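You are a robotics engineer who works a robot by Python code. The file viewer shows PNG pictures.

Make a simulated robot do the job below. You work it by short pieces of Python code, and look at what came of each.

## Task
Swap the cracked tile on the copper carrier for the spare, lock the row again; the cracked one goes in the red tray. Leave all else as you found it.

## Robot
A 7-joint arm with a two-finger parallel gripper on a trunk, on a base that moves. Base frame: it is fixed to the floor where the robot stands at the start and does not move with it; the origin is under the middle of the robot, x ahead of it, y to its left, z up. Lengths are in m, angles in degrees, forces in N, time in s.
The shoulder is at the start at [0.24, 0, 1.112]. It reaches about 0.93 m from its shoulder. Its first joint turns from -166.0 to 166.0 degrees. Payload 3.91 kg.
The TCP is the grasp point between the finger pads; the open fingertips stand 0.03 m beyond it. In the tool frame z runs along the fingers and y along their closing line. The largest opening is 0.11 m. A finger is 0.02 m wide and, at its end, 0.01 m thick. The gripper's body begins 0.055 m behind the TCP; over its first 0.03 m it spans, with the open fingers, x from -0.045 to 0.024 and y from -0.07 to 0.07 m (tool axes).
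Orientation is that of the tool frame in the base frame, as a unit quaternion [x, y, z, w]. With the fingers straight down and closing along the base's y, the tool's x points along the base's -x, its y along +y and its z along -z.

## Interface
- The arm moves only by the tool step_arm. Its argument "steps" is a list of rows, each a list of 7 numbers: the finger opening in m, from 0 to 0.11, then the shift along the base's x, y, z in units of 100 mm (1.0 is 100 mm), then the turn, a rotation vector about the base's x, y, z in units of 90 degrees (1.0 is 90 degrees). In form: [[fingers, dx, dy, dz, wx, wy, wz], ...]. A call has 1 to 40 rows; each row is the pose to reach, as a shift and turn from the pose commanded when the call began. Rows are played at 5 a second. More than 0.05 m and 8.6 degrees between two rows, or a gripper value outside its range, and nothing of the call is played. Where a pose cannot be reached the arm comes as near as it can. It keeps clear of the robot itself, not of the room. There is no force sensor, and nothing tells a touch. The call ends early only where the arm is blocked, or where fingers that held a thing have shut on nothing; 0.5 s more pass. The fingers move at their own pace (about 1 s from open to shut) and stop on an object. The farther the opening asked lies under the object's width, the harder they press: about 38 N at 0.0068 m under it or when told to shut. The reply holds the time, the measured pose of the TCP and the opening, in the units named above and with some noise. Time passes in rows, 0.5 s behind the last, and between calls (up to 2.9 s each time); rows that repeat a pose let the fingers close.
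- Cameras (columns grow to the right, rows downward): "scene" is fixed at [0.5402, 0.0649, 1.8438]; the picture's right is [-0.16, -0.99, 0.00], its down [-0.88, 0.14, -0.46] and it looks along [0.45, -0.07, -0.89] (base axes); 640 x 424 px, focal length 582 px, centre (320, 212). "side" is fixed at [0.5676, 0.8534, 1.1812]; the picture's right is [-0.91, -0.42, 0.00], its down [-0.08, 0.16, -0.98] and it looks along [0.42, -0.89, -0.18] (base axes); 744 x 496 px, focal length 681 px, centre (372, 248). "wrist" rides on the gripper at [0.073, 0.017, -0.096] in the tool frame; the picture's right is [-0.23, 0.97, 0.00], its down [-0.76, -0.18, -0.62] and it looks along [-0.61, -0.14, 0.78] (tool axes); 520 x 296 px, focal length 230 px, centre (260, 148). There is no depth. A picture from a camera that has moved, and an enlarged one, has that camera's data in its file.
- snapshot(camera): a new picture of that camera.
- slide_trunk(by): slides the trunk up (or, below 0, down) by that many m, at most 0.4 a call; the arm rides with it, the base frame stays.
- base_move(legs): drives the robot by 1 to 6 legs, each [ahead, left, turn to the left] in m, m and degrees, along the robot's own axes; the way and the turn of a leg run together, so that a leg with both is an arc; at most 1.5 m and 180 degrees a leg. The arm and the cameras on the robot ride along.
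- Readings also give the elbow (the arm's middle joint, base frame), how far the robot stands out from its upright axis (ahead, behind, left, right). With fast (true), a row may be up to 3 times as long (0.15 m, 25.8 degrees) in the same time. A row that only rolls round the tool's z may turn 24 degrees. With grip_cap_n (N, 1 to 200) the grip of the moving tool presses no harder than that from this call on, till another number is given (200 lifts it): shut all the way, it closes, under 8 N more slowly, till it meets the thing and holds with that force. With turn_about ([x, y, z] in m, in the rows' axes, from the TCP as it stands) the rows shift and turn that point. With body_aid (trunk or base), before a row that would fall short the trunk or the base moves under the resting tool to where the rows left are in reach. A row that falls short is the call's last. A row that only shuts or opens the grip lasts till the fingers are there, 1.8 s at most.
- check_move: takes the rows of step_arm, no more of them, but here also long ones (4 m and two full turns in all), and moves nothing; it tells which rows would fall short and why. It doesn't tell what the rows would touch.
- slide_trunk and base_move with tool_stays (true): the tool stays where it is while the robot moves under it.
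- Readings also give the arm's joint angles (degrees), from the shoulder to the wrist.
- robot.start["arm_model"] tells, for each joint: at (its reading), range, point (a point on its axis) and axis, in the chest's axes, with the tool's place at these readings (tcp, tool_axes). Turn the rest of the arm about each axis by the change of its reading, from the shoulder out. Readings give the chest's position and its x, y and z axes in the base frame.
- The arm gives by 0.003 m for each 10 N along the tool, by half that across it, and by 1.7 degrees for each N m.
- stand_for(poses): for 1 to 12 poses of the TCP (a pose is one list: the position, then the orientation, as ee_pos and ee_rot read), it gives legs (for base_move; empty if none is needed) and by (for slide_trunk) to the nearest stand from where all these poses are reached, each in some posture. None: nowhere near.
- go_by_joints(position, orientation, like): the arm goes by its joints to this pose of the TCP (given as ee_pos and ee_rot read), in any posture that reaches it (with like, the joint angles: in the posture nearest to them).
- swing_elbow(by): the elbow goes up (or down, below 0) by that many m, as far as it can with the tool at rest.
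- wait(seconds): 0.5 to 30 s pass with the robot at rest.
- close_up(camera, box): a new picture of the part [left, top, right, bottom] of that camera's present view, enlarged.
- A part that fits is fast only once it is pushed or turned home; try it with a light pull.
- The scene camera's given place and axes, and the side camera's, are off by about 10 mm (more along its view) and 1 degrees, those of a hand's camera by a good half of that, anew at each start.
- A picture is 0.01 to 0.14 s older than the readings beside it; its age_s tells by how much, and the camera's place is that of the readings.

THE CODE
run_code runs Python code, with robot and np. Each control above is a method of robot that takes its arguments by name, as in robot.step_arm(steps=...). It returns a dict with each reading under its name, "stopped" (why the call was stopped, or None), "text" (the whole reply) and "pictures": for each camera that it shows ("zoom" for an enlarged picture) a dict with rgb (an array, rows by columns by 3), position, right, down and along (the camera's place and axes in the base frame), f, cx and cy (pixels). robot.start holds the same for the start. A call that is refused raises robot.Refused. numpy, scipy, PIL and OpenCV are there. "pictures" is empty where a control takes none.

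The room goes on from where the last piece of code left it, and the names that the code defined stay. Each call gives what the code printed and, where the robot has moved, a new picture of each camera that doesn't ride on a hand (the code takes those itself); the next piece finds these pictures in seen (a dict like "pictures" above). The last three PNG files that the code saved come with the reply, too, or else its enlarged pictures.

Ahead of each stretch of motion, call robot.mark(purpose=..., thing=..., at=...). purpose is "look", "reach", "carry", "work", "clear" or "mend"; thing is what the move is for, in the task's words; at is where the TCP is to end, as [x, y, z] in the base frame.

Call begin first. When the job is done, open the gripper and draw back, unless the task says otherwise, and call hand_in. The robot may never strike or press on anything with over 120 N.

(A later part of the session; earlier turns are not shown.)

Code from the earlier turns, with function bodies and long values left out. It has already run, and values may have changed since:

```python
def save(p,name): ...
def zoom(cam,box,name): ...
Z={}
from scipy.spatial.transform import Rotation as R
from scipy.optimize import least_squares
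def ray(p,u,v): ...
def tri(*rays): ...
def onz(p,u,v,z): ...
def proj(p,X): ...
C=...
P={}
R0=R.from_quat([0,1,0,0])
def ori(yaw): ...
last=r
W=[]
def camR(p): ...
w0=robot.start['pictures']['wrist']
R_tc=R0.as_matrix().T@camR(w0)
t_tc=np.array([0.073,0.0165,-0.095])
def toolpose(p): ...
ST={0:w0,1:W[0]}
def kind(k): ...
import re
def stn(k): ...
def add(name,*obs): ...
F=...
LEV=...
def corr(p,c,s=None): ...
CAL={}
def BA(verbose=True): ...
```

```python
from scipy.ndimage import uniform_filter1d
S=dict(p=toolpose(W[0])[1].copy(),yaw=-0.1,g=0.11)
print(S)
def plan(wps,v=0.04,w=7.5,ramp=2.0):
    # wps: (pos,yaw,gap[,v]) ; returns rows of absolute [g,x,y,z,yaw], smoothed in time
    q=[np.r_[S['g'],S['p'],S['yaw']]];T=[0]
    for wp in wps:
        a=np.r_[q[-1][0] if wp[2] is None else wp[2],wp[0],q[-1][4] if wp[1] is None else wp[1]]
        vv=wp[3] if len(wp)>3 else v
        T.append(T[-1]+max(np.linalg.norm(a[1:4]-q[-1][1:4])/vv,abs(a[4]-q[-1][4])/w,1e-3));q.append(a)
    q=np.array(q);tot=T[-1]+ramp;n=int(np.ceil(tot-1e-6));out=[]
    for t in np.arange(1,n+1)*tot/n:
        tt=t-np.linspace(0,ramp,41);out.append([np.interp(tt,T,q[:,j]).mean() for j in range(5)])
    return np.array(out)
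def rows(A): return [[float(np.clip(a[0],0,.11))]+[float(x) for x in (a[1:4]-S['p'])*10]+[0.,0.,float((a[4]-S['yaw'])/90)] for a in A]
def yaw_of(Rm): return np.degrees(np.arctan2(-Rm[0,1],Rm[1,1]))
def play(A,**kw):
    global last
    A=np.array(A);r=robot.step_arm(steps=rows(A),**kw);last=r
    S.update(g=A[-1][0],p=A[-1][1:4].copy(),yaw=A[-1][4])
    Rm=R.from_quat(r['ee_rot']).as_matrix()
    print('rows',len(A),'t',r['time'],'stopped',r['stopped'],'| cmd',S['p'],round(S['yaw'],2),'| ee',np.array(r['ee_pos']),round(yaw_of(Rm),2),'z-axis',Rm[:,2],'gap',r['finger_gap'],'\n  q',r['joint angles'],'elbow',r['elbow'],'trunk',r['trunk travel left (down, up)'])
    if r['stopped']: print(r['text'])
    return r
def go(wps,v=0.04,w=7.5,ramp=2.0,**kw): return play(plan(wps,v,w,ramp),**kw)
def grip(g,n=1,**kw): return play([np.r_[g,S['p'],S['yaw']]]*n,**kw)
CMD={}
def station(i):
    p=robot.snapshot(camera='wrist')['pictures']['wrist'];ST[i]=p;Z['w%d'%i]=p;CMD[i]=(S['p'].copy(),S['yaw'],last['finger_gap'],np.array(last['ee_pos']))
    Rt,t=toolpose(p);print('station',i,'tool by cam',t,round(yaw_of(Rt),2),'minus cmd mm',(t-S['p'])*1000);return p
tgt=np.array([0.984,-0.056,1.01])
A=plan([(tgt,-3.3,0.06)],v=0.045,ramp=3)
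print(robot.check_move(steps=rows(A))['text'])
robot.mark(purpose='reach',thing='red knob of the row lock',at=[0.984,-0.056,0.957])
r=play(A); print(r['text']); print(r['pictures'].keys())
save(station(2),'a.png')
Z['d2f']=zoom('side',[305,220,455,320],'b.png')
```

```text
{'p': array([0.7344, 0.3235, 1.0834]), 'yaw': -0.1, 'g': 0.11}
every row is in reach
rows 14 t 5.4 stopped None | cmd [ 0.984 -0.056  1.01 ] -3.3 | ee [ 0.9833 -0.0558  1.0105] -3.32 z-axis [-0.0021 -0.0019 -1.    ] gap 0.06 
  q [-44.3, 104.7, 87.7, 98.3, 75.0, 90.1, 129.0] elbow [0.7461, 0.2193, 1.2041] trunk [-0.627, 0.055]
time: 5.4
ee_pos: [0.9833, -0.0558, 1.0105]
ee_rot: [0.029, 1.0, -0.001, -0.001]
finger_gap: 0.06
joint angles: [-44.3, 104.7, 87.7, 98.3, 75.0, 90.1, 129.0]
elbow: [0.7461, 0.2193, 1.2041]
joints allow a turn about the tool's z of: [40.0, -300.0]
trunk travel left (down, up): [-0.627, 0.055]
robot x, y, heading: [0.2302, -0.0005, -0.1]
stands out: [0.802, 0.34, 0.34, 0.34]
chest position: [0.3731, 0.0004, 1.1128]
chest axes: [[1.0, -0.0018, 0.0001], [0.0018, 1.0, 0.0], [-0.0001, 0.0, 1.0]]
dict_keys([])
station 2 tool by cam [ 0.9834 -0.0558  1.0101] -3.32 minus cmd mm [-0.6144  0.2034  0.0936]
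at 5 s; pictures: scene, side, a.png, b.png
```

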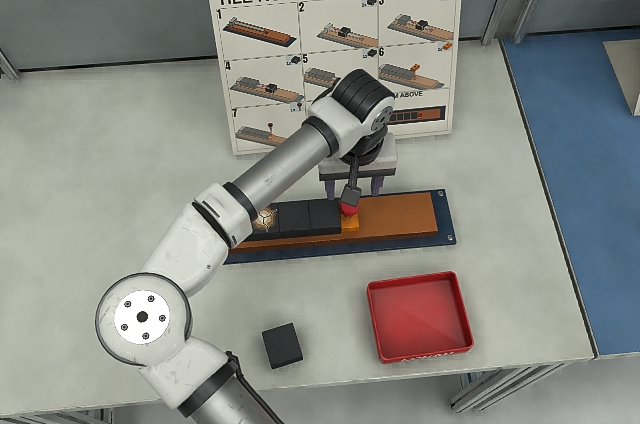

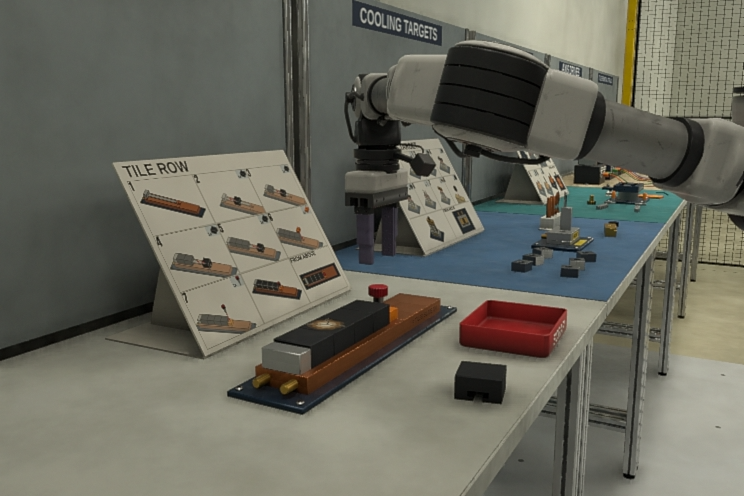

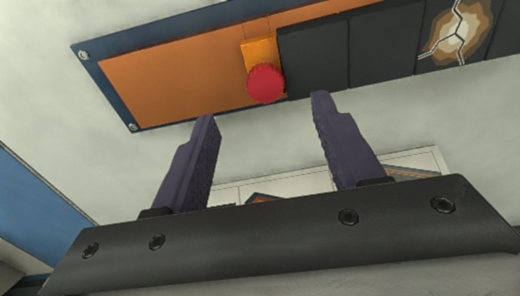

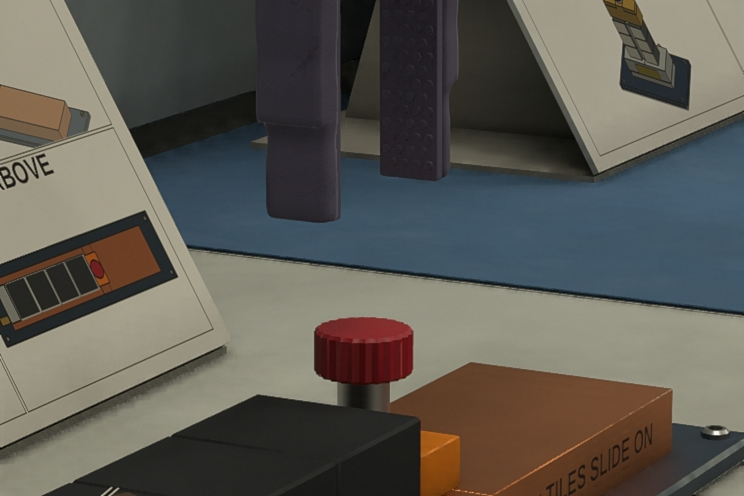

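```python
Z['w2a']=zoom('wrist',[190,10,366,110],'a.png')
Z['w2b']=zoom('wrist',[60,40,245,145],'b.png')
Z['s2f']=zoom('scene',[300,165,406,235],'c.png')
```

```text
at 5 s; pictures: a.png, b.png, c.png
```

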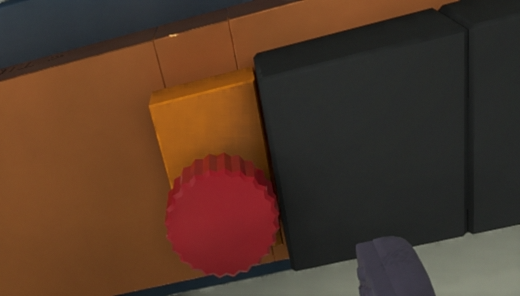

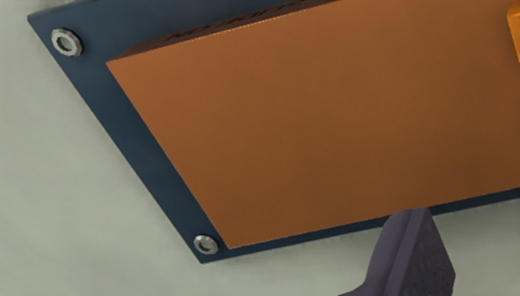

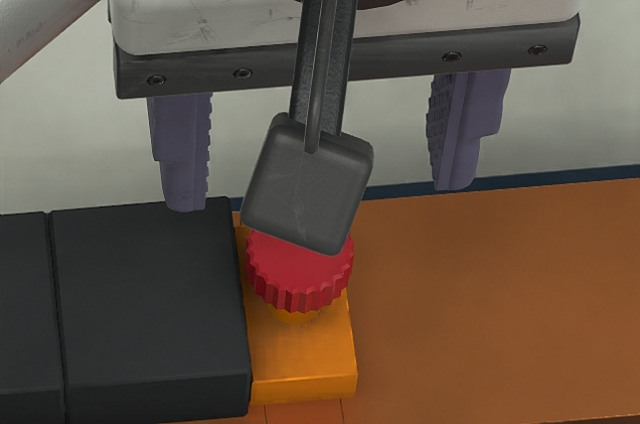

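```python
add('knob',('w2a',222,224));add('seam2',('w2a',155,39));add('seam1',('w2a',228,21));add('orange',('w2a',149,105))
add('t4RN',('w2a',255,63));add('t4RF',('w2a',292,271))
add('screwRN',('w2b',66,43));add('cuRN',('w2b',106,62));add('cuRF',('w2b',229,249));add('screwRF',('w2b',205,245),('sR',487,70))
LEV[0].append('screwRF')
add('crack',('w2',456,35),('sL',507,107))
F+=[('w2a',1,1,.06,357,243),('w2b',1,-1,.06,429,206),('w2b',-1,-1,.06,455,275),('s2f',1,1,.06,205,210),('s2f',1,-1,.06,435,191),
    ('d2f',-1,-1,.06,380,176),('d2f',1,-1,.06,438,181),('d2f',1,1,.06,340,217)]
import inspect
# keep the priors quadratic
_ls=least_squares
def least_squares(f,x0,**k):
    k.pop('loss',None);k.pop('f_scale',None);return _ls(f,x0,**k)
BA()
d=P['cuLN']-P['cuRN'];print(np.degrees(np.arctan2(d[0],d[1])),np.linalg.norm(d),np.linalg.norm(P['cuRF']-P['cuRN']),np.linalg.norm(P['t1LN']-P['t4RN'])/4)
```

```text
cost 54.058181977288335
cams mm [[-2.5982 11.739  40.4801]
 [ 1.6063 -7.6283  8.6485]
 [-0.9173  0.9625 -2.1458]] deg [[-0.6579 -0.1012 -0.6545]
 [-0.549  -0.1302  0.093 ]
 [-0.0719 -0.1964  0.0079]]
tf [-0.0583  0.0616 -0.1965 -0.3243  0.7709]
st 0 [-0.  0. -0.] [ 0. -0.  0.]
st 1 [-0.0263 -0.0279  0.0228] [ 0.0136 -0.0306  0.0314]
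st 2 [0.0516 0.0319 0.0253] [-0.0334  0.0372 -0.0525]
screwLF [1.0409 0.216  0.8711] [1.4 1.3 1.6]
screwLN [0.9529 0.2209 0.8712] [1.3 1.2 1.6]
screwRN [ 0.9278 -0.226   0.8711] [1.3 1.5 1.6]
cuLN [0.9578 0.1967 0.8903] [1.3 1.2 1.6]
cuLNb [0.9579 0.1965 0.8687] [1.3 1.2 1.6]
cuRN [ 0.9352 -0.2019  0.8904] [1.3 1.4 1.6]
cuRF [ 1.0109 -0.2068  0.8904] [1.4 1.5 1.6]
seam1 [ 0.9445 -0.0404  0.8904] [1.2 1.2 1.6]
seam2 [ 0.9431 -0.0619  0.8905] [1.2 1.2 1.6]
knob [ 0.9813 -0.0533  0.9401] [1.2 1.2 1.6]
orange [ 0.9557 -0.0669  0.9064] [1.2 1.2 1.6]
t4RN [ 0.9529 -0.0351  0.9202] [1.2 1.2 1.6]
t4RF [ 1.01   -0.039   0.9202] [1.2 1.2 1.6]
t1LN [0.9667 0.1719 0.9201] [1.2 1.2 1.6]
t1LF [1.0215 0.1688 0.9204] [1.3 1.2 1.6]
stopLN [0.9682 0.1958 0.9165] [1.2 1.2 1.6]
spLF [0.8047 0.1172 0.89  ] [1.2 1.1 1.6]
spLN [0.7501 0.1095 0.8899] [1.2 1.1 1.6]
spRN [0.7579 0.0581 0.8898] [1.2 1.2 1.6]
spRF [0.8127 0.0663 0.8898] [1.2 1.1 1.6]
screwRF [ 1.0154 -0.231   0.8711] [1.4 1.6 1.6]
crack [0.9906 0.0908 0.9212] [1.3 1.2 1.9]
[('t4RN', 'sM', array([0.14, 0.71])), ('t4RN', 'dR', array([1.61, 0.15])), ('t4RN', 'w2a', array([1.24, 1.76]))]
3.241165271417468 0.3992484522983136 0.0758816107096364 0.051882705219295826
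at 5 s; pictures: none, as the robot has not moved
```

```python
C['t4RN']=[o for o in C['t4RN'] if o[0]!='w2a'];BA(False);print(P['knob'])
K=np.array([0.9818,-0.0535,0.956])
go([(K+[0,0,.02],-33.3,0.048),(K,-33.3,0.048,0.015)],w=8)
save(station(3),'a.png')
Z['w3a']=zoom('wrist',[185,80,361,180],'b.png')
Z['d3f']=zoom('side',[320,250,440,330],'c.png')
```

```text
[ 0.9813 -0.0532  0.9401]
rows 8 t 7.4 stopped None | cmd [ 0.9818 -0.0535  0.956 ] -33.3 | ee [ 0.9815 -0.0538  0.956 ] -33.1 z-axis [-0.0044 -0.0008 -1.    ] gap 0.048 
  q [-44.7, 98.9, 90.3, 100.4, 81.0, 88.0, 157.5] elbow [0.7537, 0.2246, 1.1684] trunk [-0.627, 0.055]
station 3 tool by cam [ 0.9834 -0.0537  0.9565] -33.12 minus cmd mm [ 1.5525 -0.1666  0.5446]
at 7 s; pictures: scene, side, a.png, b.png, c.png
```

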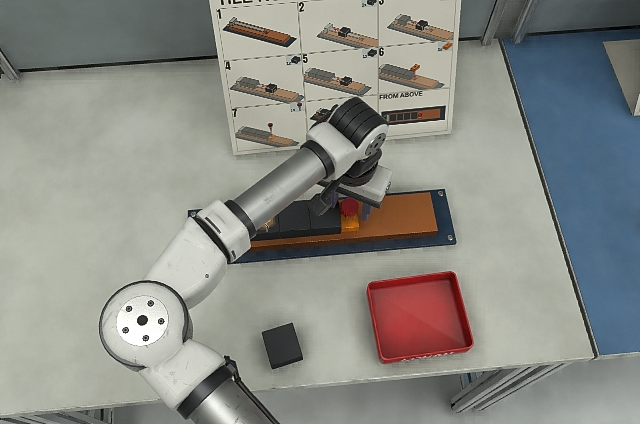

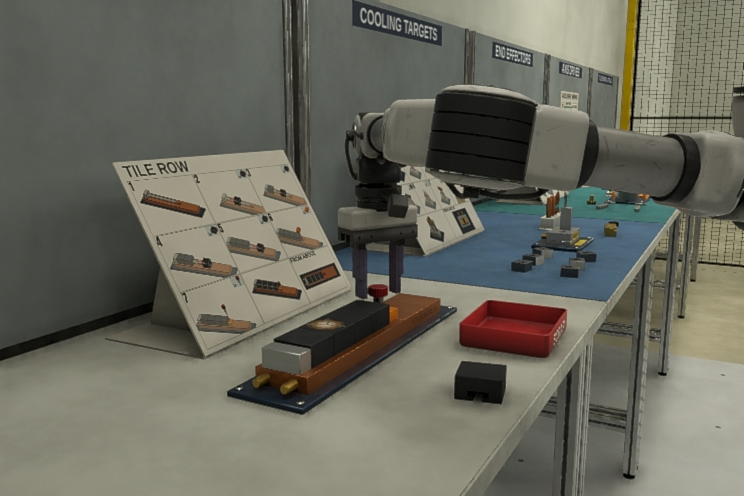

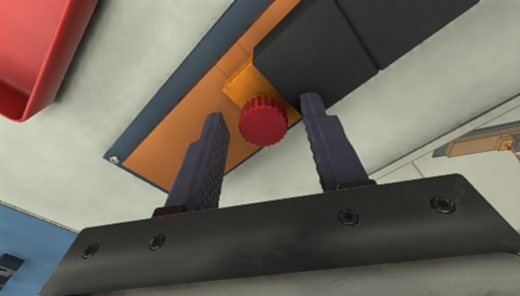

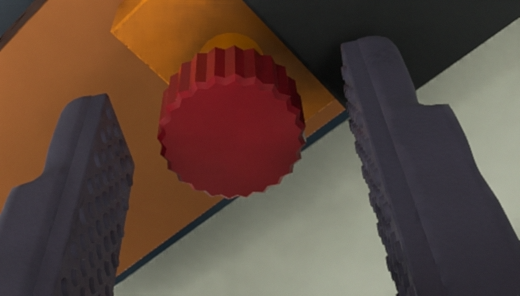

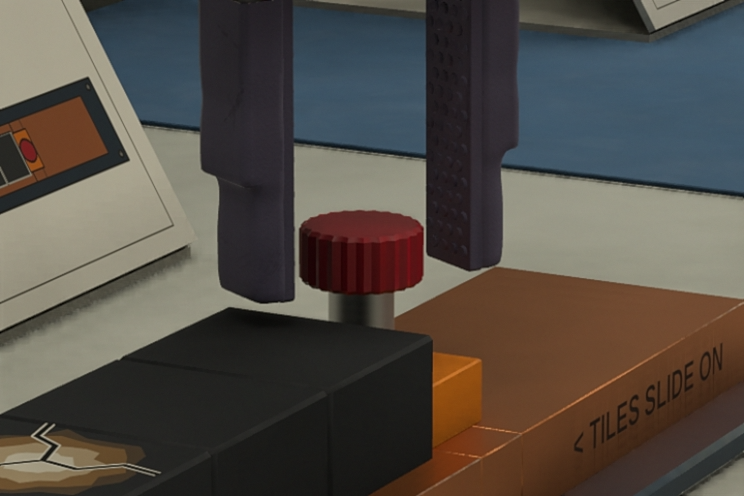

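```python
def cal(k_or_p,kd=None):
    p=Z[k_or_p] if isinstance(k_or_p,str) else k_or_p
    return corr(p,CAL['cams'][kind(k_or_p) if kd is None else kd])
def intool(p):
    q=dict(p);q.update(position=t_tc,right=R_tc[:,0],down=R_tc[:,1],along=R_tc[:,2]);return corr(q,CAL['cams'][2])
print(onz(intool(Z['w3a']),232,139,0.016))
print(onz(intool(Z['w3a']),341,43,0.03),onz(intool(Z['w3a']),107,92,0.03),onz(intool(Z['w3a']),134,163,0.03))
c=cal('d3f')
def ony(c,u,v,X):  # point on the ray at the horizontal range of X
    o,d=ray(c,u,v);h=X[:2]-o[:2];return o+d*(h@h)/(d[:2]@h)
for uv in [(299,228),(423,228),(299,276),(423,276),(329,310),(395,310)]: print(uv,ony(c,*uv,P['knob']))
```

```text
[0.0008 0.0003 0.016 ]
[0.0094 0.025  0.03  ] [ 0.0094 -0.0249  0.03  ] [-0.0096 -0.0249  0.03  ]
(299, 228) [ 0.9951 -0.0469  0.9394]
(423, 228) [ 0.968  -0.0593  0.9394]
(299, 276) [ 0.9951 -0.0469  0.9275]
(423, 276) [ 0.968  -0.0593  0.9275]
(329, 310) [ 0.9886 -0.0499  0.919 ]
(395, 310) [ 0.9741 -0.0565  0.919 ]
at 7 s; pictures: none, as the robot has not moved
```

```python
import cv2
def redmask(p):
    a=p['rgb'].astype(int);return (a[...,0]>45)&(a[...,1]<0.42*a[...,0])&(a[...,2]>0.85*a[...,1])
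def knobpic(name='c.png',box=[348,262,408,312]):
    p=zoom('side',box,name);m=redmask(p);m=cv2.morphologyEx(m.astype('uint8'),cv2.MORPH_OPEN,np.ones((5,5)))>0
    ys,xs=np.nonzero(m);c=cal(p,1)
    if len(ys): print('knob rows z',ony(c,xs.mean(),ys.min(),P['knob'])[2].round(4),ony(c,xs.mean(),ys.max(),P['knob'])[2].round(4),'cols',xs.min(),xs.max())
    return p
knobpic('a.png')
K=np.array([0.9815,-0.0531,0.9555])
play([np.r_[0.022,K,S['yaw']]],grip_cap_n=30);grip(0.022)
robot.mark(purpose='work',thing='red knob of the row lock',at=list(K+[0,0,.003]))
go([(K+[0,0,.003],None,None)],v=0.002,ramp=1)
knobpic('b.png')
station(4);Z['w4a']=zoom('wrist',[185,80,361,180],'c.png')
```

```text
knob rows z 0.9404 0.9237 cols 294 473
rows 1 t 8.7 stopped None | cmd [ 0.9815 -0.0531  0.9555] -33.3 | ee [ 0.9807 -0.0533  0.956 ] -33.13 z-axis [-0.005  -0.0027 -1.    ] gap 0.0288 
  q [-44.9, 98.9, 90.4, 100.6, 81.0, 88.0, 157.6] elbow [0.7508, 0.2268, 1.1678] trunk [-0.627, 0.055]
rows 1 t 9.0 stopped None | cmd [ 0.9815 -0.0531  0.9555] -33.3 | ee [ 0.9807 -0.0533  0.956 ] -33.13 z-axis [-0.0063 -0.0002 -1.    ] gap 0.0288 
  q [-44.8, 98.9, 90.4, 100.6, 81.0, 88.0, 157.6] elbow [0.7508, 0.2268, 1.1678] trunk [-0.627, 0.055]
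rows 3 t 9.7 stopped None | cmd [ 0.9815 -0.0531  0.9585] -33.3 | ee [ 0.9807 -0.0533  0.956 ] -33.13 z-axis [-0.0063 -0.0002 -1.    ] gap 0.0288 
  q [-44.9, 99.0, 90.3, 100.6, 81.0, 88.1, 157.5] elbow [0.7508, 0.2268, 1.1678] trunk [-0.627, 0.055]
knob rows z 0.9423 0.9237 cols 332 474
station 4 tool by cam [ 0.9814 -0.053   0.9572] -33.18 minus cmd mm [-0.1175  0.1086 -1.3337]
at 10 s; pictures: scene, side, a.png, b.png, c.png
```

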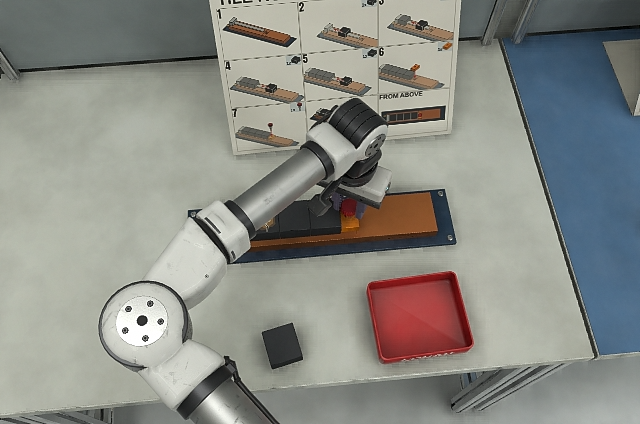

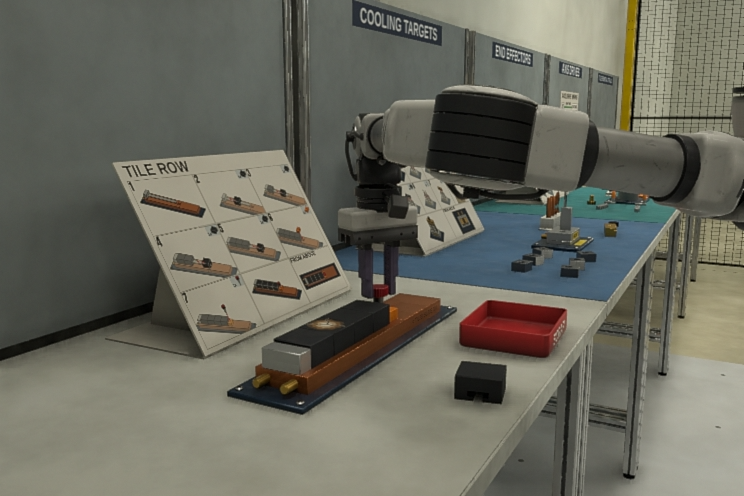

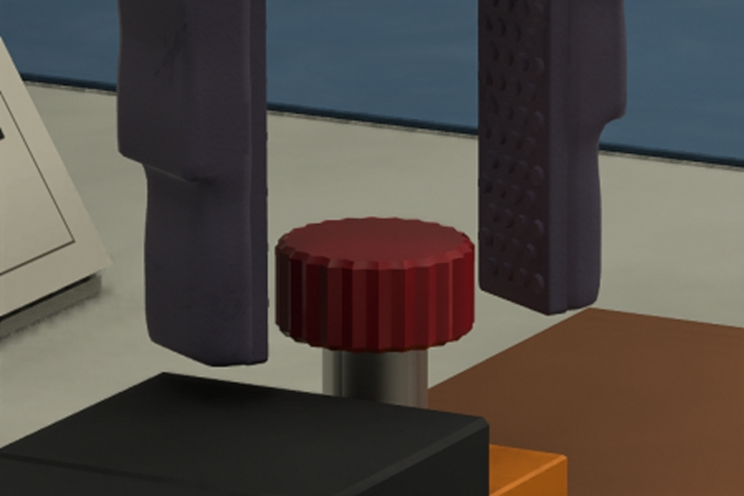

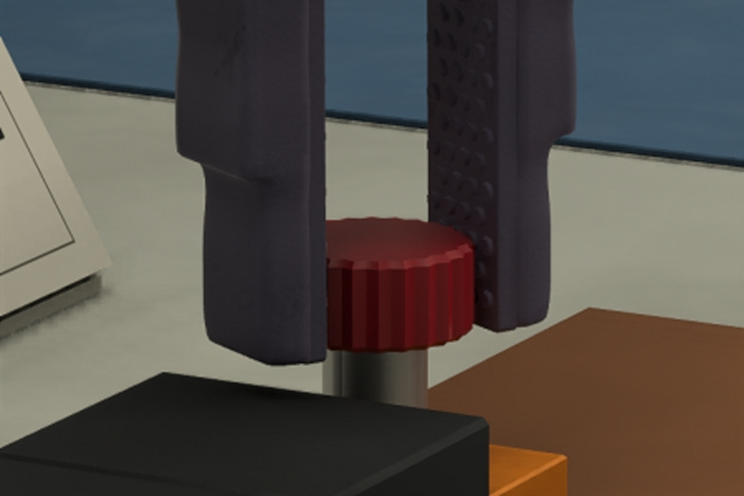

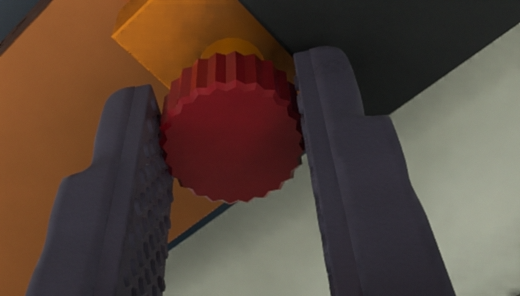

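```python
robot.mark(purpose='work',thing='red thumb screw of the row lock',at=list(K+[0,0,.003]))
go([(K+[0,0,.003],56.7,None)],w=15,ramp=1.5)
knobpic('b.png')
station(5);Z['w5a']=zoom('wrist',[185,80,361,180],'c.png')
```

```text
rows 8 t 11.8 stopped None | cmd [ 0.9815 -0.0531  0.9585] 56.7 | ee [ 0.9797 -0.0542  0.9555] 56.56 z-axis [ 0.0019 -0.0035 -1.    ] gap 0.0288 
  q [-44.8, 103.8, 94.3, 100.9, 77.2, 83.0, 68.5] elbow [0.7452, 0.2193, 1.193] trunk [-0.627, 0.055]
knob rows z 0.9441 0.9245 cols 279 375
station 5 tool by cam [ 0.9812 -0.0548  0.9567] 56.52 minus cmd mm [-0.3441 -1.7253 -1.7874]
at 12 s; pictures: scene, side, b.png, c.png
```

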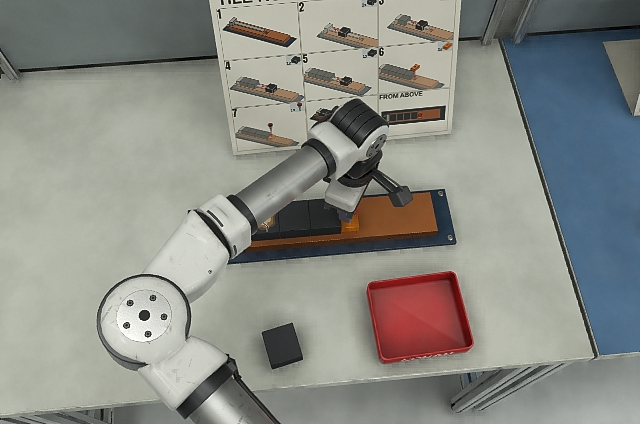

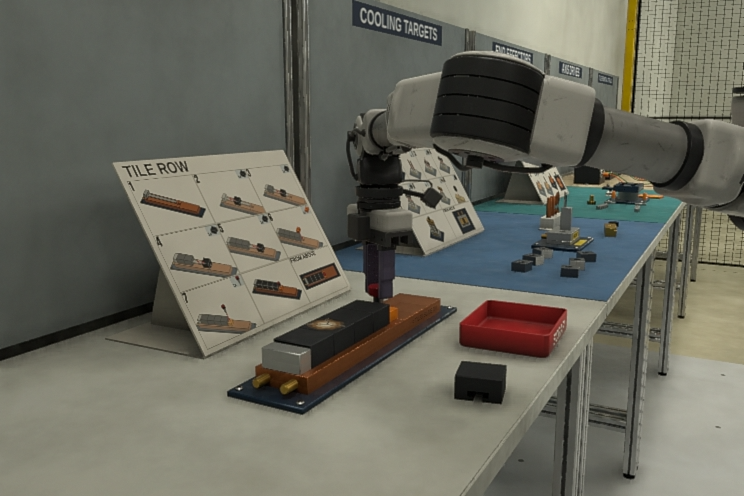

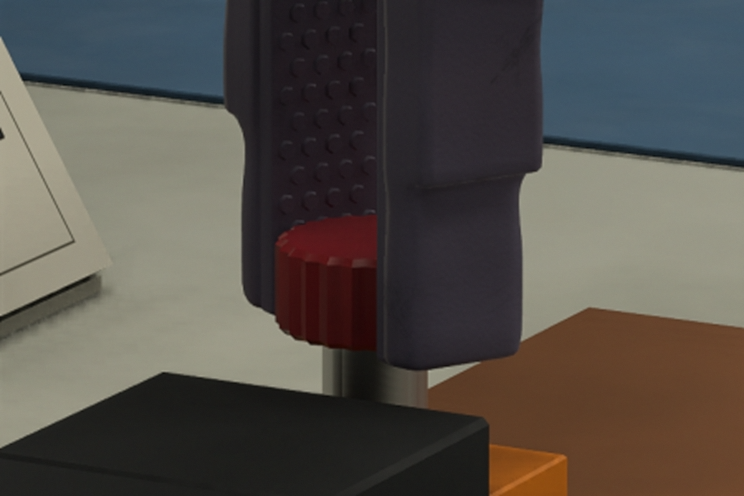

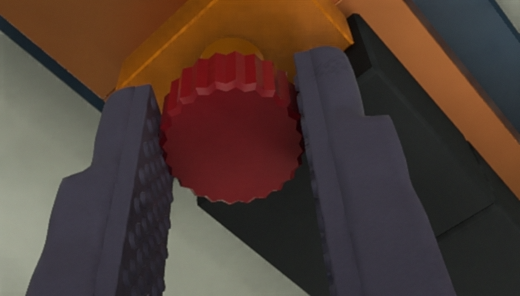

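```python
go([(K+[0,0,.0035],293.7,None)],w=22,ramp=1.5)
knobpic('b.png')
station(6);Z['w6a']=zoom('wrist',[185,80,361,180],'c.png');save(ST[6],'a.png')
```

```text
rows 13 t 14.7 stopped None | cmd [ 0.9815 -0.0531  0.959 ] 293.7 | ee [ 0.9811 -0.0533  0.9558] -66.43 z-axis [-0.0017  0.0011 -1.    ] gap 0.0288 
  q [-43.5, 111.9, 101.4, 100.7, 70.0, 75.7, -166.2] elbow [0.7388, 0.2082, 1.241] trunk [-0.627, 0.055]
knob rows z 0.9398 0.9248 cols 295 458
station 6 tool by cam [ 0.9827 -0.0533  0.9572] -66.37 minus cmd mm [ 1.246  -0.2452 -1.8203]
at 15 s; pictures: scene, side, b.png, c.png, a.png
```

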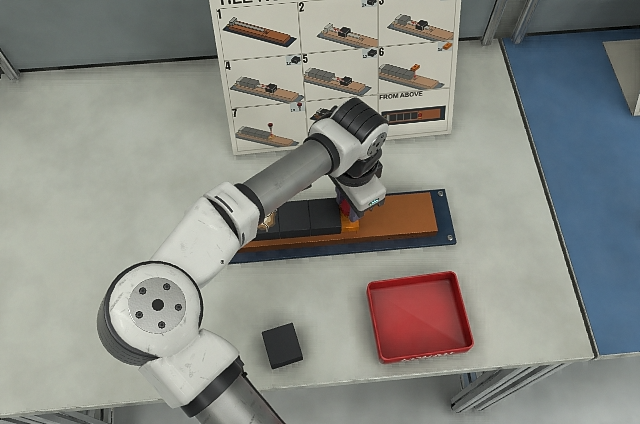

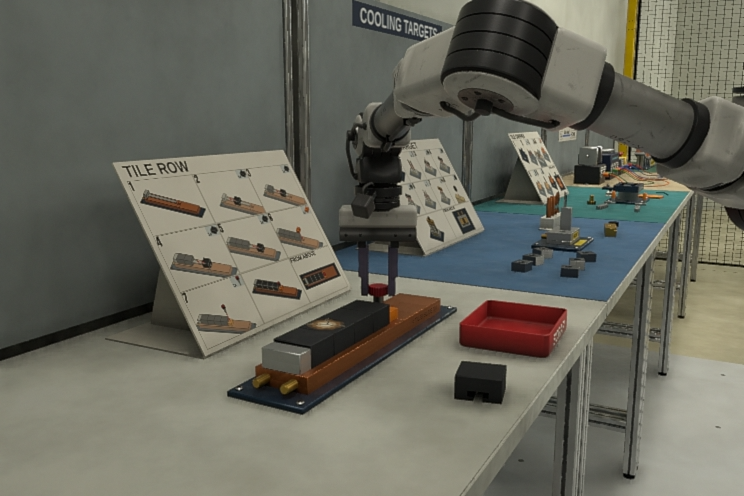

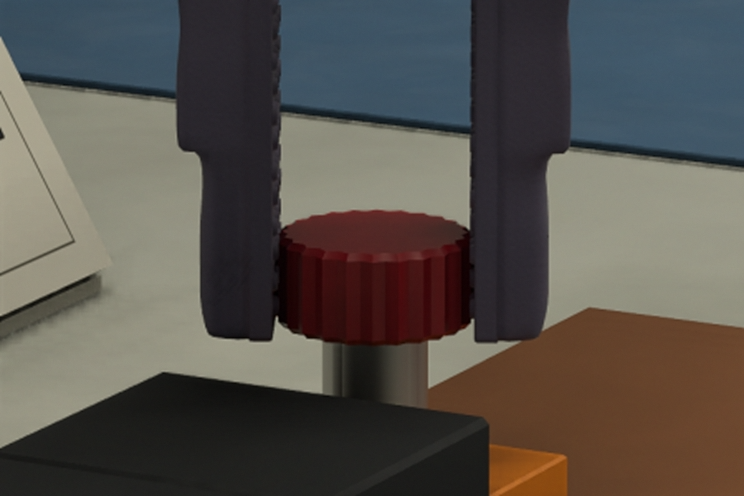

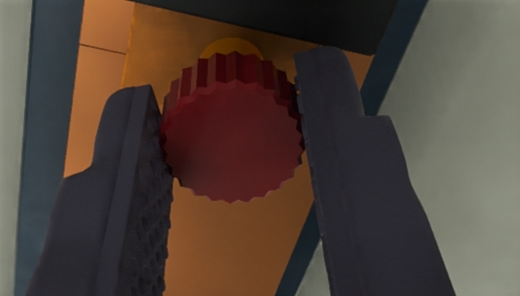

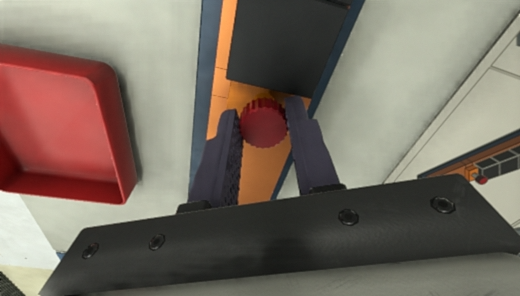

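```python
def seg(a,b,w=23,ramp=1.5):
    # rows from state a to state b ([g,x,y,z,yaw]) for a roll
    T=abs(b[4]-a[4])/w;tot=T+ramp;n=int(np.ceil(tot));o=[]
    for t in np.arange(1,n+1)*tot/n:
        s=np.clip((t-np.linspace(0,ramp,41))/T,0,1).mean();o.append(a+(b-a)*s)
    return o
def cur(): return np.r_[S['g'],S['p'],S['yaw']]
def stroke(y0,y1,zg,ze,**kw):
    a=cur();a[0]=0.039;A=[a.copy()]
    b=np.r_[0.039,K[:2],zg,y0];A+=seg(a,b)
    b=b.copy();b[0]=0.022;A+=[b]
    c=np.r_[0.022,K[:2],ze,y1];A+=seg(b,c)
    return play(A,**kw)
def knobrise(name='b.png'):
    p=zoom('side',[348,262,408,312],name);a=p['rgb'][:,360:390].astype(float).mean(1)
    red=(a[:,0]-a[:,1])/(a[:,0]+a[:,1]+1);ys=np.nonzero(red>0.25)[0]
    print('knob top/bottom rows',ys.min(),ys.max(),'rise mm',round((217.5-ys.min())*0.1505,2),round((351.5-ys.max())*0.1505,2))
turned=327
stroke(-33.3,293.7,K[2]+0.0011,K[2]+0.0011+0.0011+0.0025);turned+=327
knobrise()
```

```text
rows 34 t 23.1 stopped None | cmd [ 0.9815 -0.0531  0.9602] 293.7 | ee [ 0.9825 -0.0533  0.9579] -66.17 z-axis [-0.0011 -0.0017 -1.    ] gap 0.0287 
  q [-43.5, 112.0, 101.3, 100.5, 69.6, 75.7, -166.2] elbow [0.737, 0.2064, 1.2403] trunk [-0.627, 0.055]
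knob top/bottom rows 204 337 rise mm 2.03 2.18
at 23 s; pictures: scene, side, b.png
```

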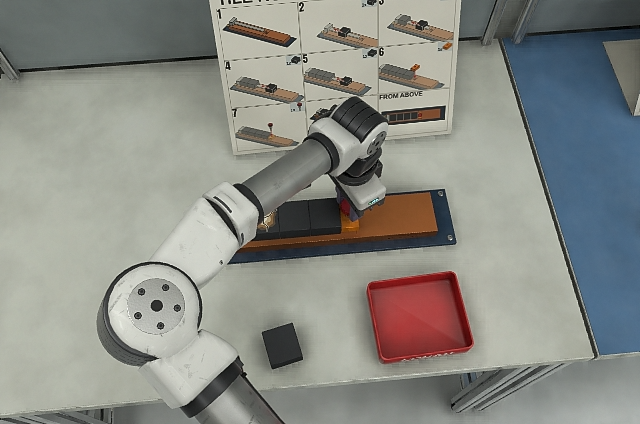

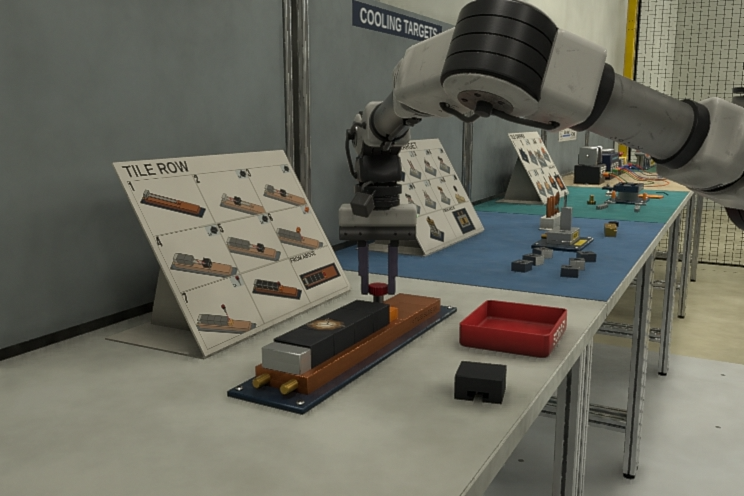

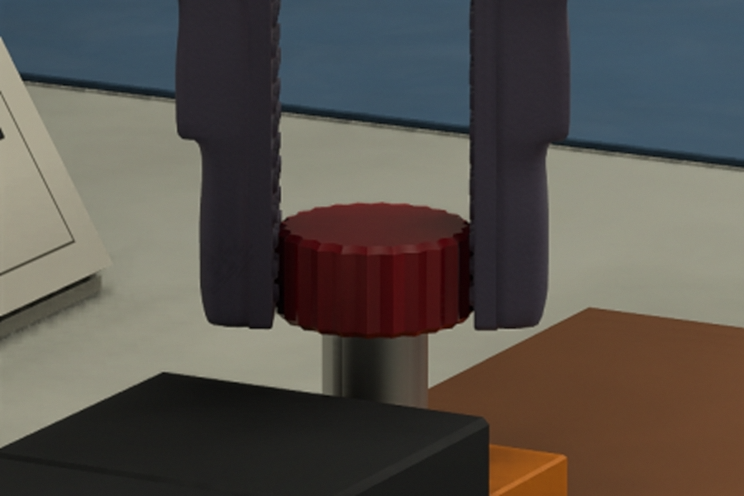

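```python
h=turned/360*0.00125
stroke(-33.3,293.7,K[2]+h-0.0003,K[2]+h+0.0011+0.0025);turned+=327
print('expected',turned/360*1.25);knobrise()
```

```text
rows 34 t 31.7 stopped None | cmd [ 0.9815 -0.0531  0.9614] 293.7 | ee [ 0.9826 -0.0535  0.9582] -66.17 z-axis [-0.0033 -0.005  -1.    ] gap 0.0285 
  q [-43.6, 112.0, 101.1, 100.6, 69.6, 75.7, -166.3] elbow [0.7408, 0.2081, 1.2405] trunk [-0.627, 0.055]
expected 3.40625
knob top/bottom rows 196 330 rise mm 3.24 3.24
at 32 s; pictures: scene, side, b.png
```

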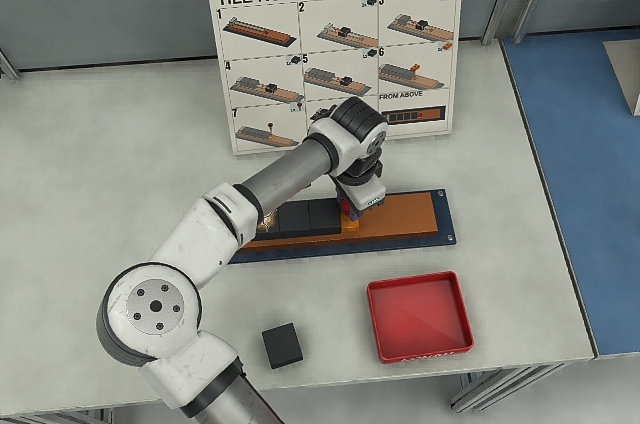

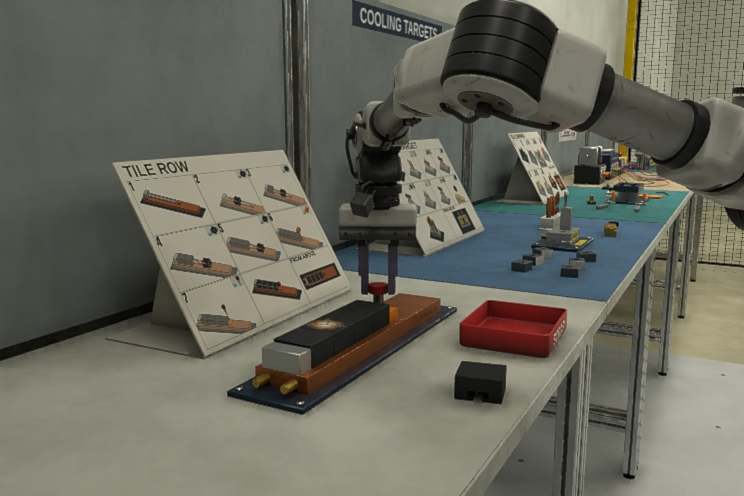

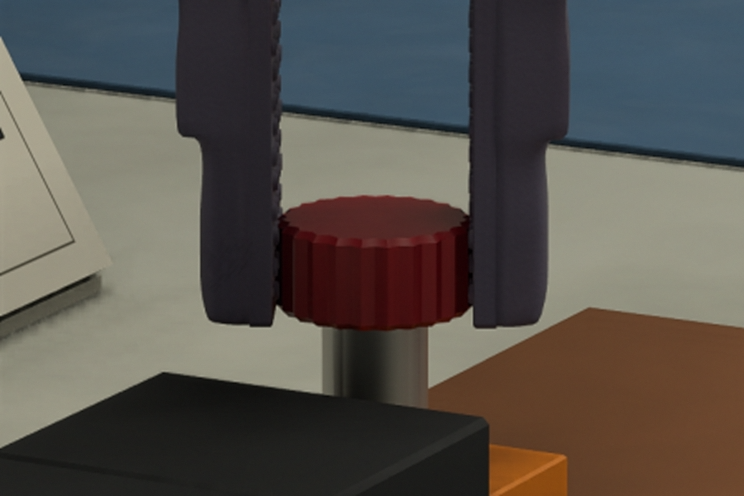

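```python
h=turned/360*0.00125
stroke(-33.3,293.7,K[2]+h-0.0003,K[2]+h+0.0011+0.0025);turned+=327
print('expected',turned/360*1.25);knobrise()
```

```text
rows 34 t 39.9 stopped None | cmd [ 0.9815 -0.0531  0.9625] 293.7 | ee [ 0.9798 -0.0533  0.9585] -66.17 z-axis [-0.0011 -0.0017 -1.    ] gap 0.0286 
  q [-43.9, 111.2, 100.2, 100.7, 70.4, 76.6, -166.5] elbow [0.7378, 0.2081, 1.2375] trunk [-0.627, 0.055]
expected 4.541666666666667
knob top/bottom rows 189 322 rise mm 4.29 4.44
at 40 s; pictures: scene, side, b.png
```

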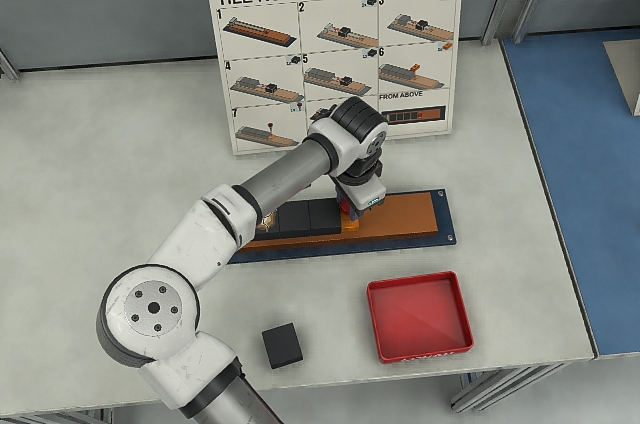

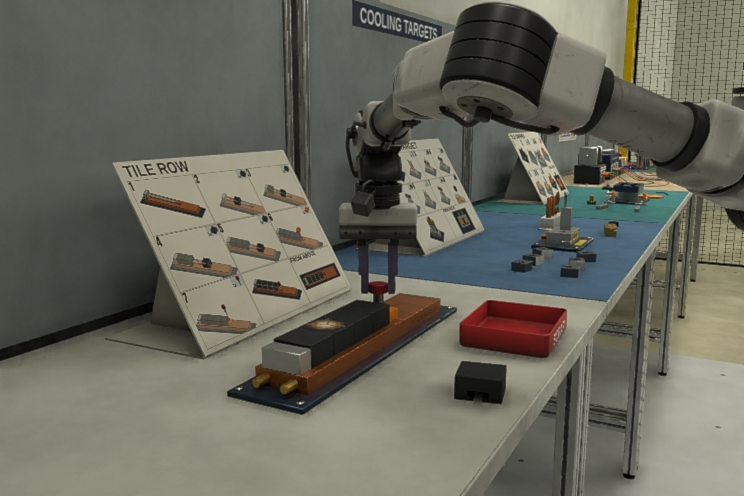

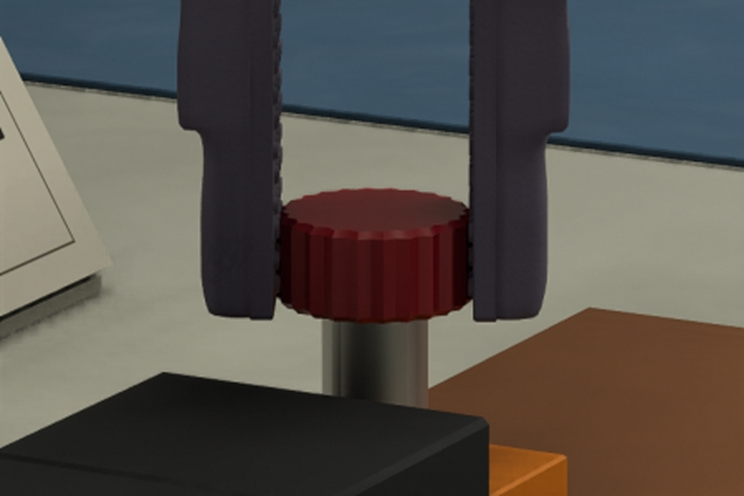

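```python
h=turned/360*0.00125
stroke(-33.3,293.7,K[2]+h-0.0003,K[2]+h+0.0011+0.0025);turned+=327
print('expected',turned/360*1.25);knobrise()
```

```text
rows 34 t 48.6 stopped None | cmd [ 0.9815 -0.0531  0.9636] 293.7 | ee [ 0.9812 -0.0536  0.9643] -66.08 z-axis [ 0.0011  0.0017 -1.    ] gap 0.0281 
  q [-44.0, 111.2, 99.7, 100.7, 70.6, 77.2, -166.6] elbow [0.7424, 0.2085, 1.2393] trunk [-0.627, 0.055]
expected 5.677083333333334
knob top/bottom rows 168 303 rise mm 7.45 7.3
at 49 s; pictures: scene, side, b.png
```

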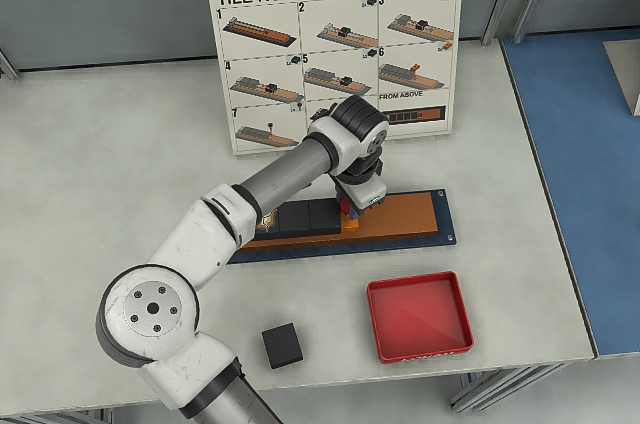

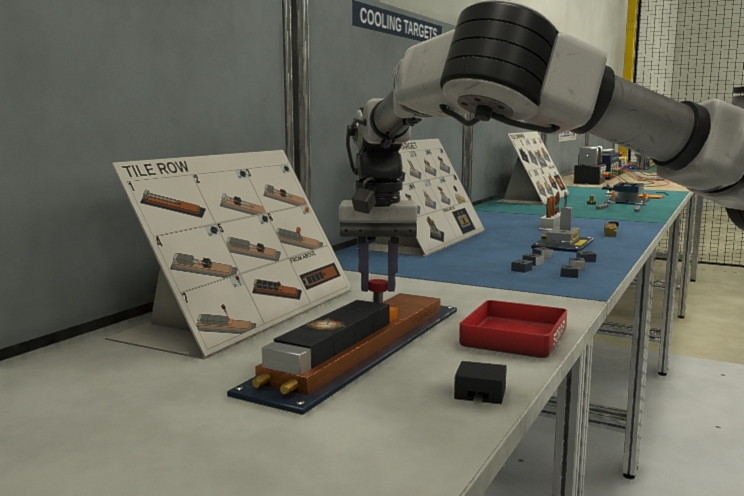

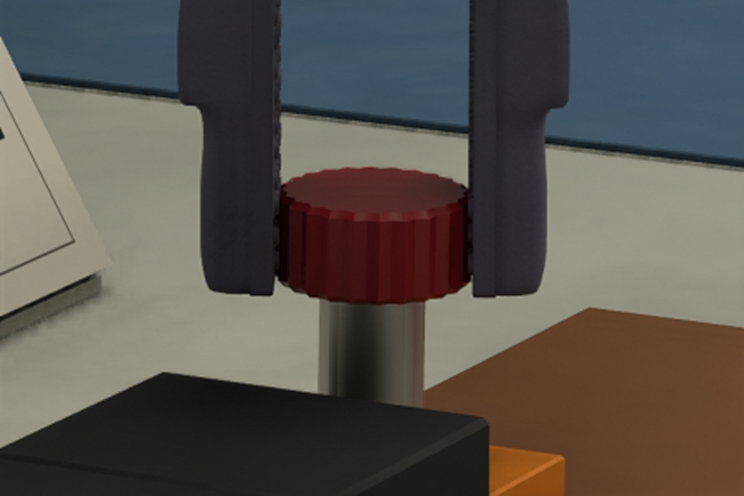

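```python
YAW=266.76
U=np.array([np.sin(np.radians(3.24)),np.cos(np.radians(3.24)),0]);V=np.array([U[1],-U[0],0])
B=np.array([0.9815,-0.0533,0.9235])
robot.mark(purpose='reach',thing='orange lock block',at=list(B))
A=[np.r_[0.022,K[:2],0.9618,293.7],np.r_[0.045,K[:2],0.9618,293.7]]
S0=dict(S);S.update(g=0.066,p=np.r_[K[:2],0.9618])
A+=list(plan([(np.r_[B[:2],0.959],YAW,0.066),(B,YAW,0.066,0.012)],w=8));S.update(S0)
play(A)
knobrise();save(station(7),'a.png');Z['w7a']=zoom('wrist',[165,60,376,180],'c.png')
```

```text
rows 11 t 51.5 stopped None | cmd [ 0.9815 -0.0533  0.9235] 266.76 | ee [ 0.9792 -0.0539  0.9246] -93.08 z-axis [ 0.0028 -0.0001 -1.    ] gap 0.0662 
  q [-43.4, 106.3, 101.3, 101.2, 75.8, 76.2, -141.5] elbow [0.7484, 0.212, 1.2064] trunk [-0.627, 0.055]
knob top/bottom rows 187 318 rise mm 4.59 5.04
station 7 tool by cam [ 0.9809 -0.0554  0.9242] -93.03 minus cmd mm [-0.5741 -2.0757  0.7309]
at 52 s; pictures: scene, side, b.png, a.png, c.png
```

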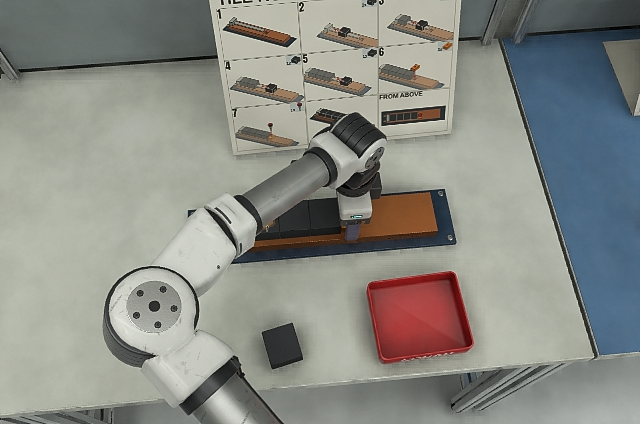

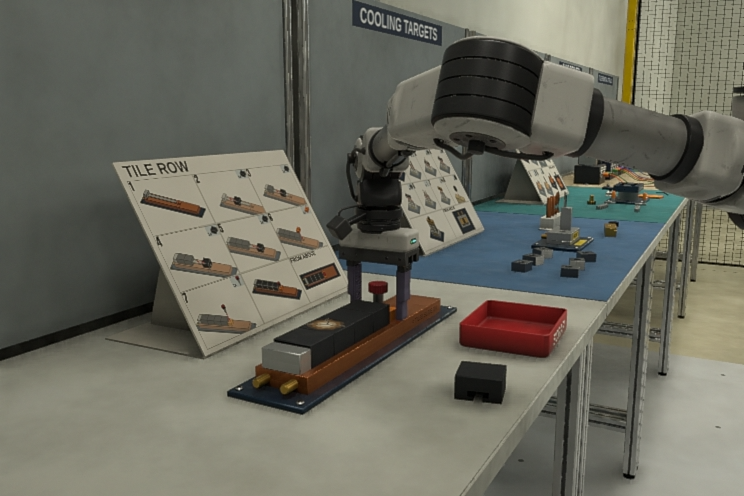

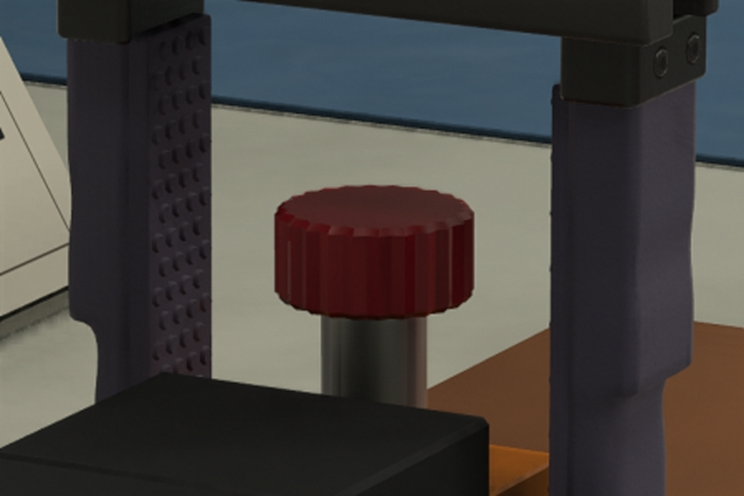

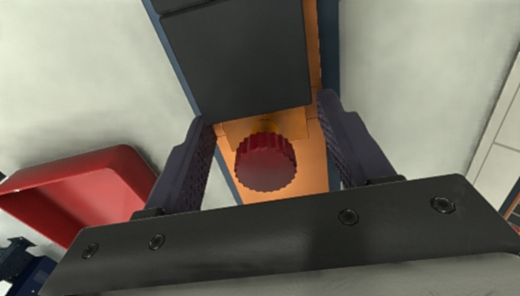

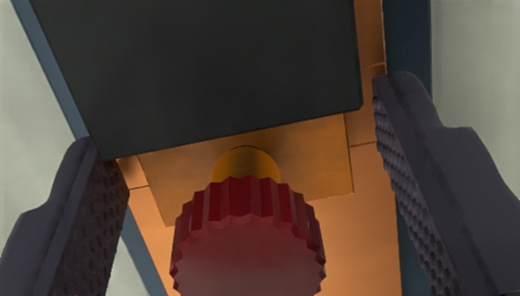

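```python
c=intool(Z['w7a'])
for n,u,v,z in [('blk',353,193,.0175),('blk',164,226,.0175),('blk edge',343,114,.0175),('blk edge',137,155,.0175),('tile',363,108,.004),('tile',103,162,.004),('seam2',376,142,.0335),('seam2',130,189,.0335),('seam1',385,63,.0335)]: print(n,onz(c,u,v,z)*1000)
Z['d7']=zoom('side',[365,290,425,330],'a.png')
Z['s7']=zoom('scene',[320,205,380,245],'b.png')
```

```text
blk [-14.6004  25.247   17.5   ]
blk [-14.1156 -24.2353  17.5   ]
blk edge [ 8.1525 25.2688 17.5   ]
blk edge [  8.3663 -23.8535  17.5   ]
tile [16.317  28.1421  4.    ]
tile [ 16.0522 -26.8576   4.    ]
seam2 [-11.3892  34.2797  33.5   ]
seam2 [-11.1319 -35.0624  33.5   ]
seam1 [10.5289 38.0935 33.5   ]
at 52 s; pictures: a.png, b.png
```

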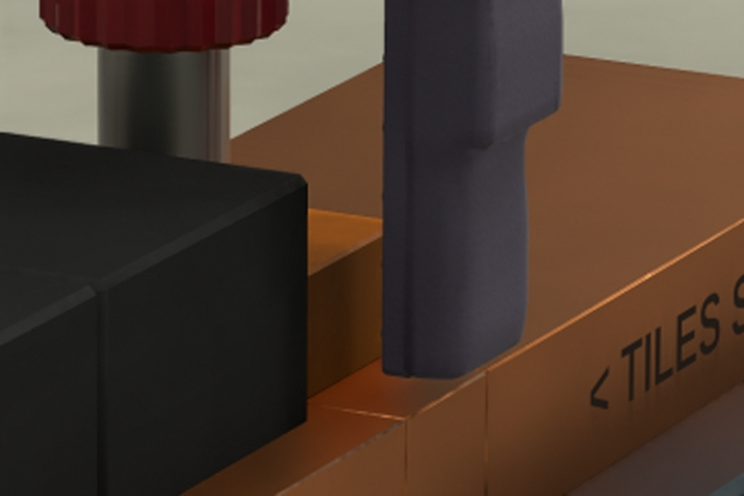

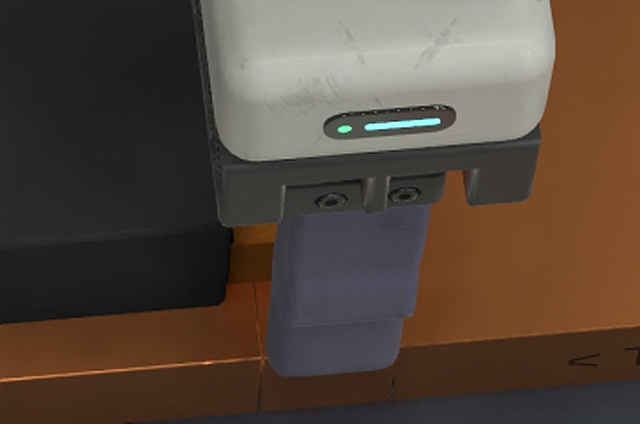

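```python
B=B+[0.0004,0,0]
play([np.r_[0.042,B,YAW]],grip_cap_n=25)
station(8);Z['w8a']=zoom('wrist',[165,60,376,180],'a.png');Z['d8']=robot.close_up(camera='side',box=[348,275,423,325])['pictures']['zoom'];Z['s8']=robot.close_up(camera='scene',box=[305,185,395,245])['pictures']['zoom']
robot.mark(purpose='carry',thing='orange lock block with its screw',at=[0.865,0.0,0.894])
go([(B+[0,0,.010],None,None)],v=0.004,ramp=1)
knobrise();station(9);Z['w9a']=zoom('wrist',[165,60,376,180],'c.png')
```

```text
rows 1 t 52.8 stopped None | cmd [ 0.9819 -0.0533  0.9235] 266.76 | ee [ 0.981  -0.0525  0.925 ] -93.08 z-axis [ 0.0014 -0.0015 -1.    ] gap 0.0491 
  q [-43.5, 106.3, 101.3, 101.2, 75.8, 76.1, -141.4] elbow [0.7489, 0.2127, 1.2061] trunk [-0.627, 0.055]
station 8 tool by cam [ 0.982  -0.0538  0.9245] -93.07 minus cmd mm [ 0.0825 -0.4683  1.0313]
rows 4 t 53.9 stopped None | cmd [ 0.9819 -0.0533  0.9335] 266.76 | ee [ 0.9813 -0.0534  0.9333] -93.08 z-axis [ 0.0028 -0.0001 -1.    ] gap 0.0491 
  q [-43.6, 107.1, 100.5, 101.2, 75.0, 76.9, -141.3] elbow [0.7466, 0.2096, 1.2129] trunk [-0.627, 0.055]
knob top/bottom rows 159 291 rise mm 8.8 9.11
station 9 tool by cam [ 0.9818 -0.0545  0.9335] -93.01 minus cmd mm [-0.0723 -1.1833  0.0362]
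at 54 s; pictures: scene, side, a.png, b.png, c.png
```

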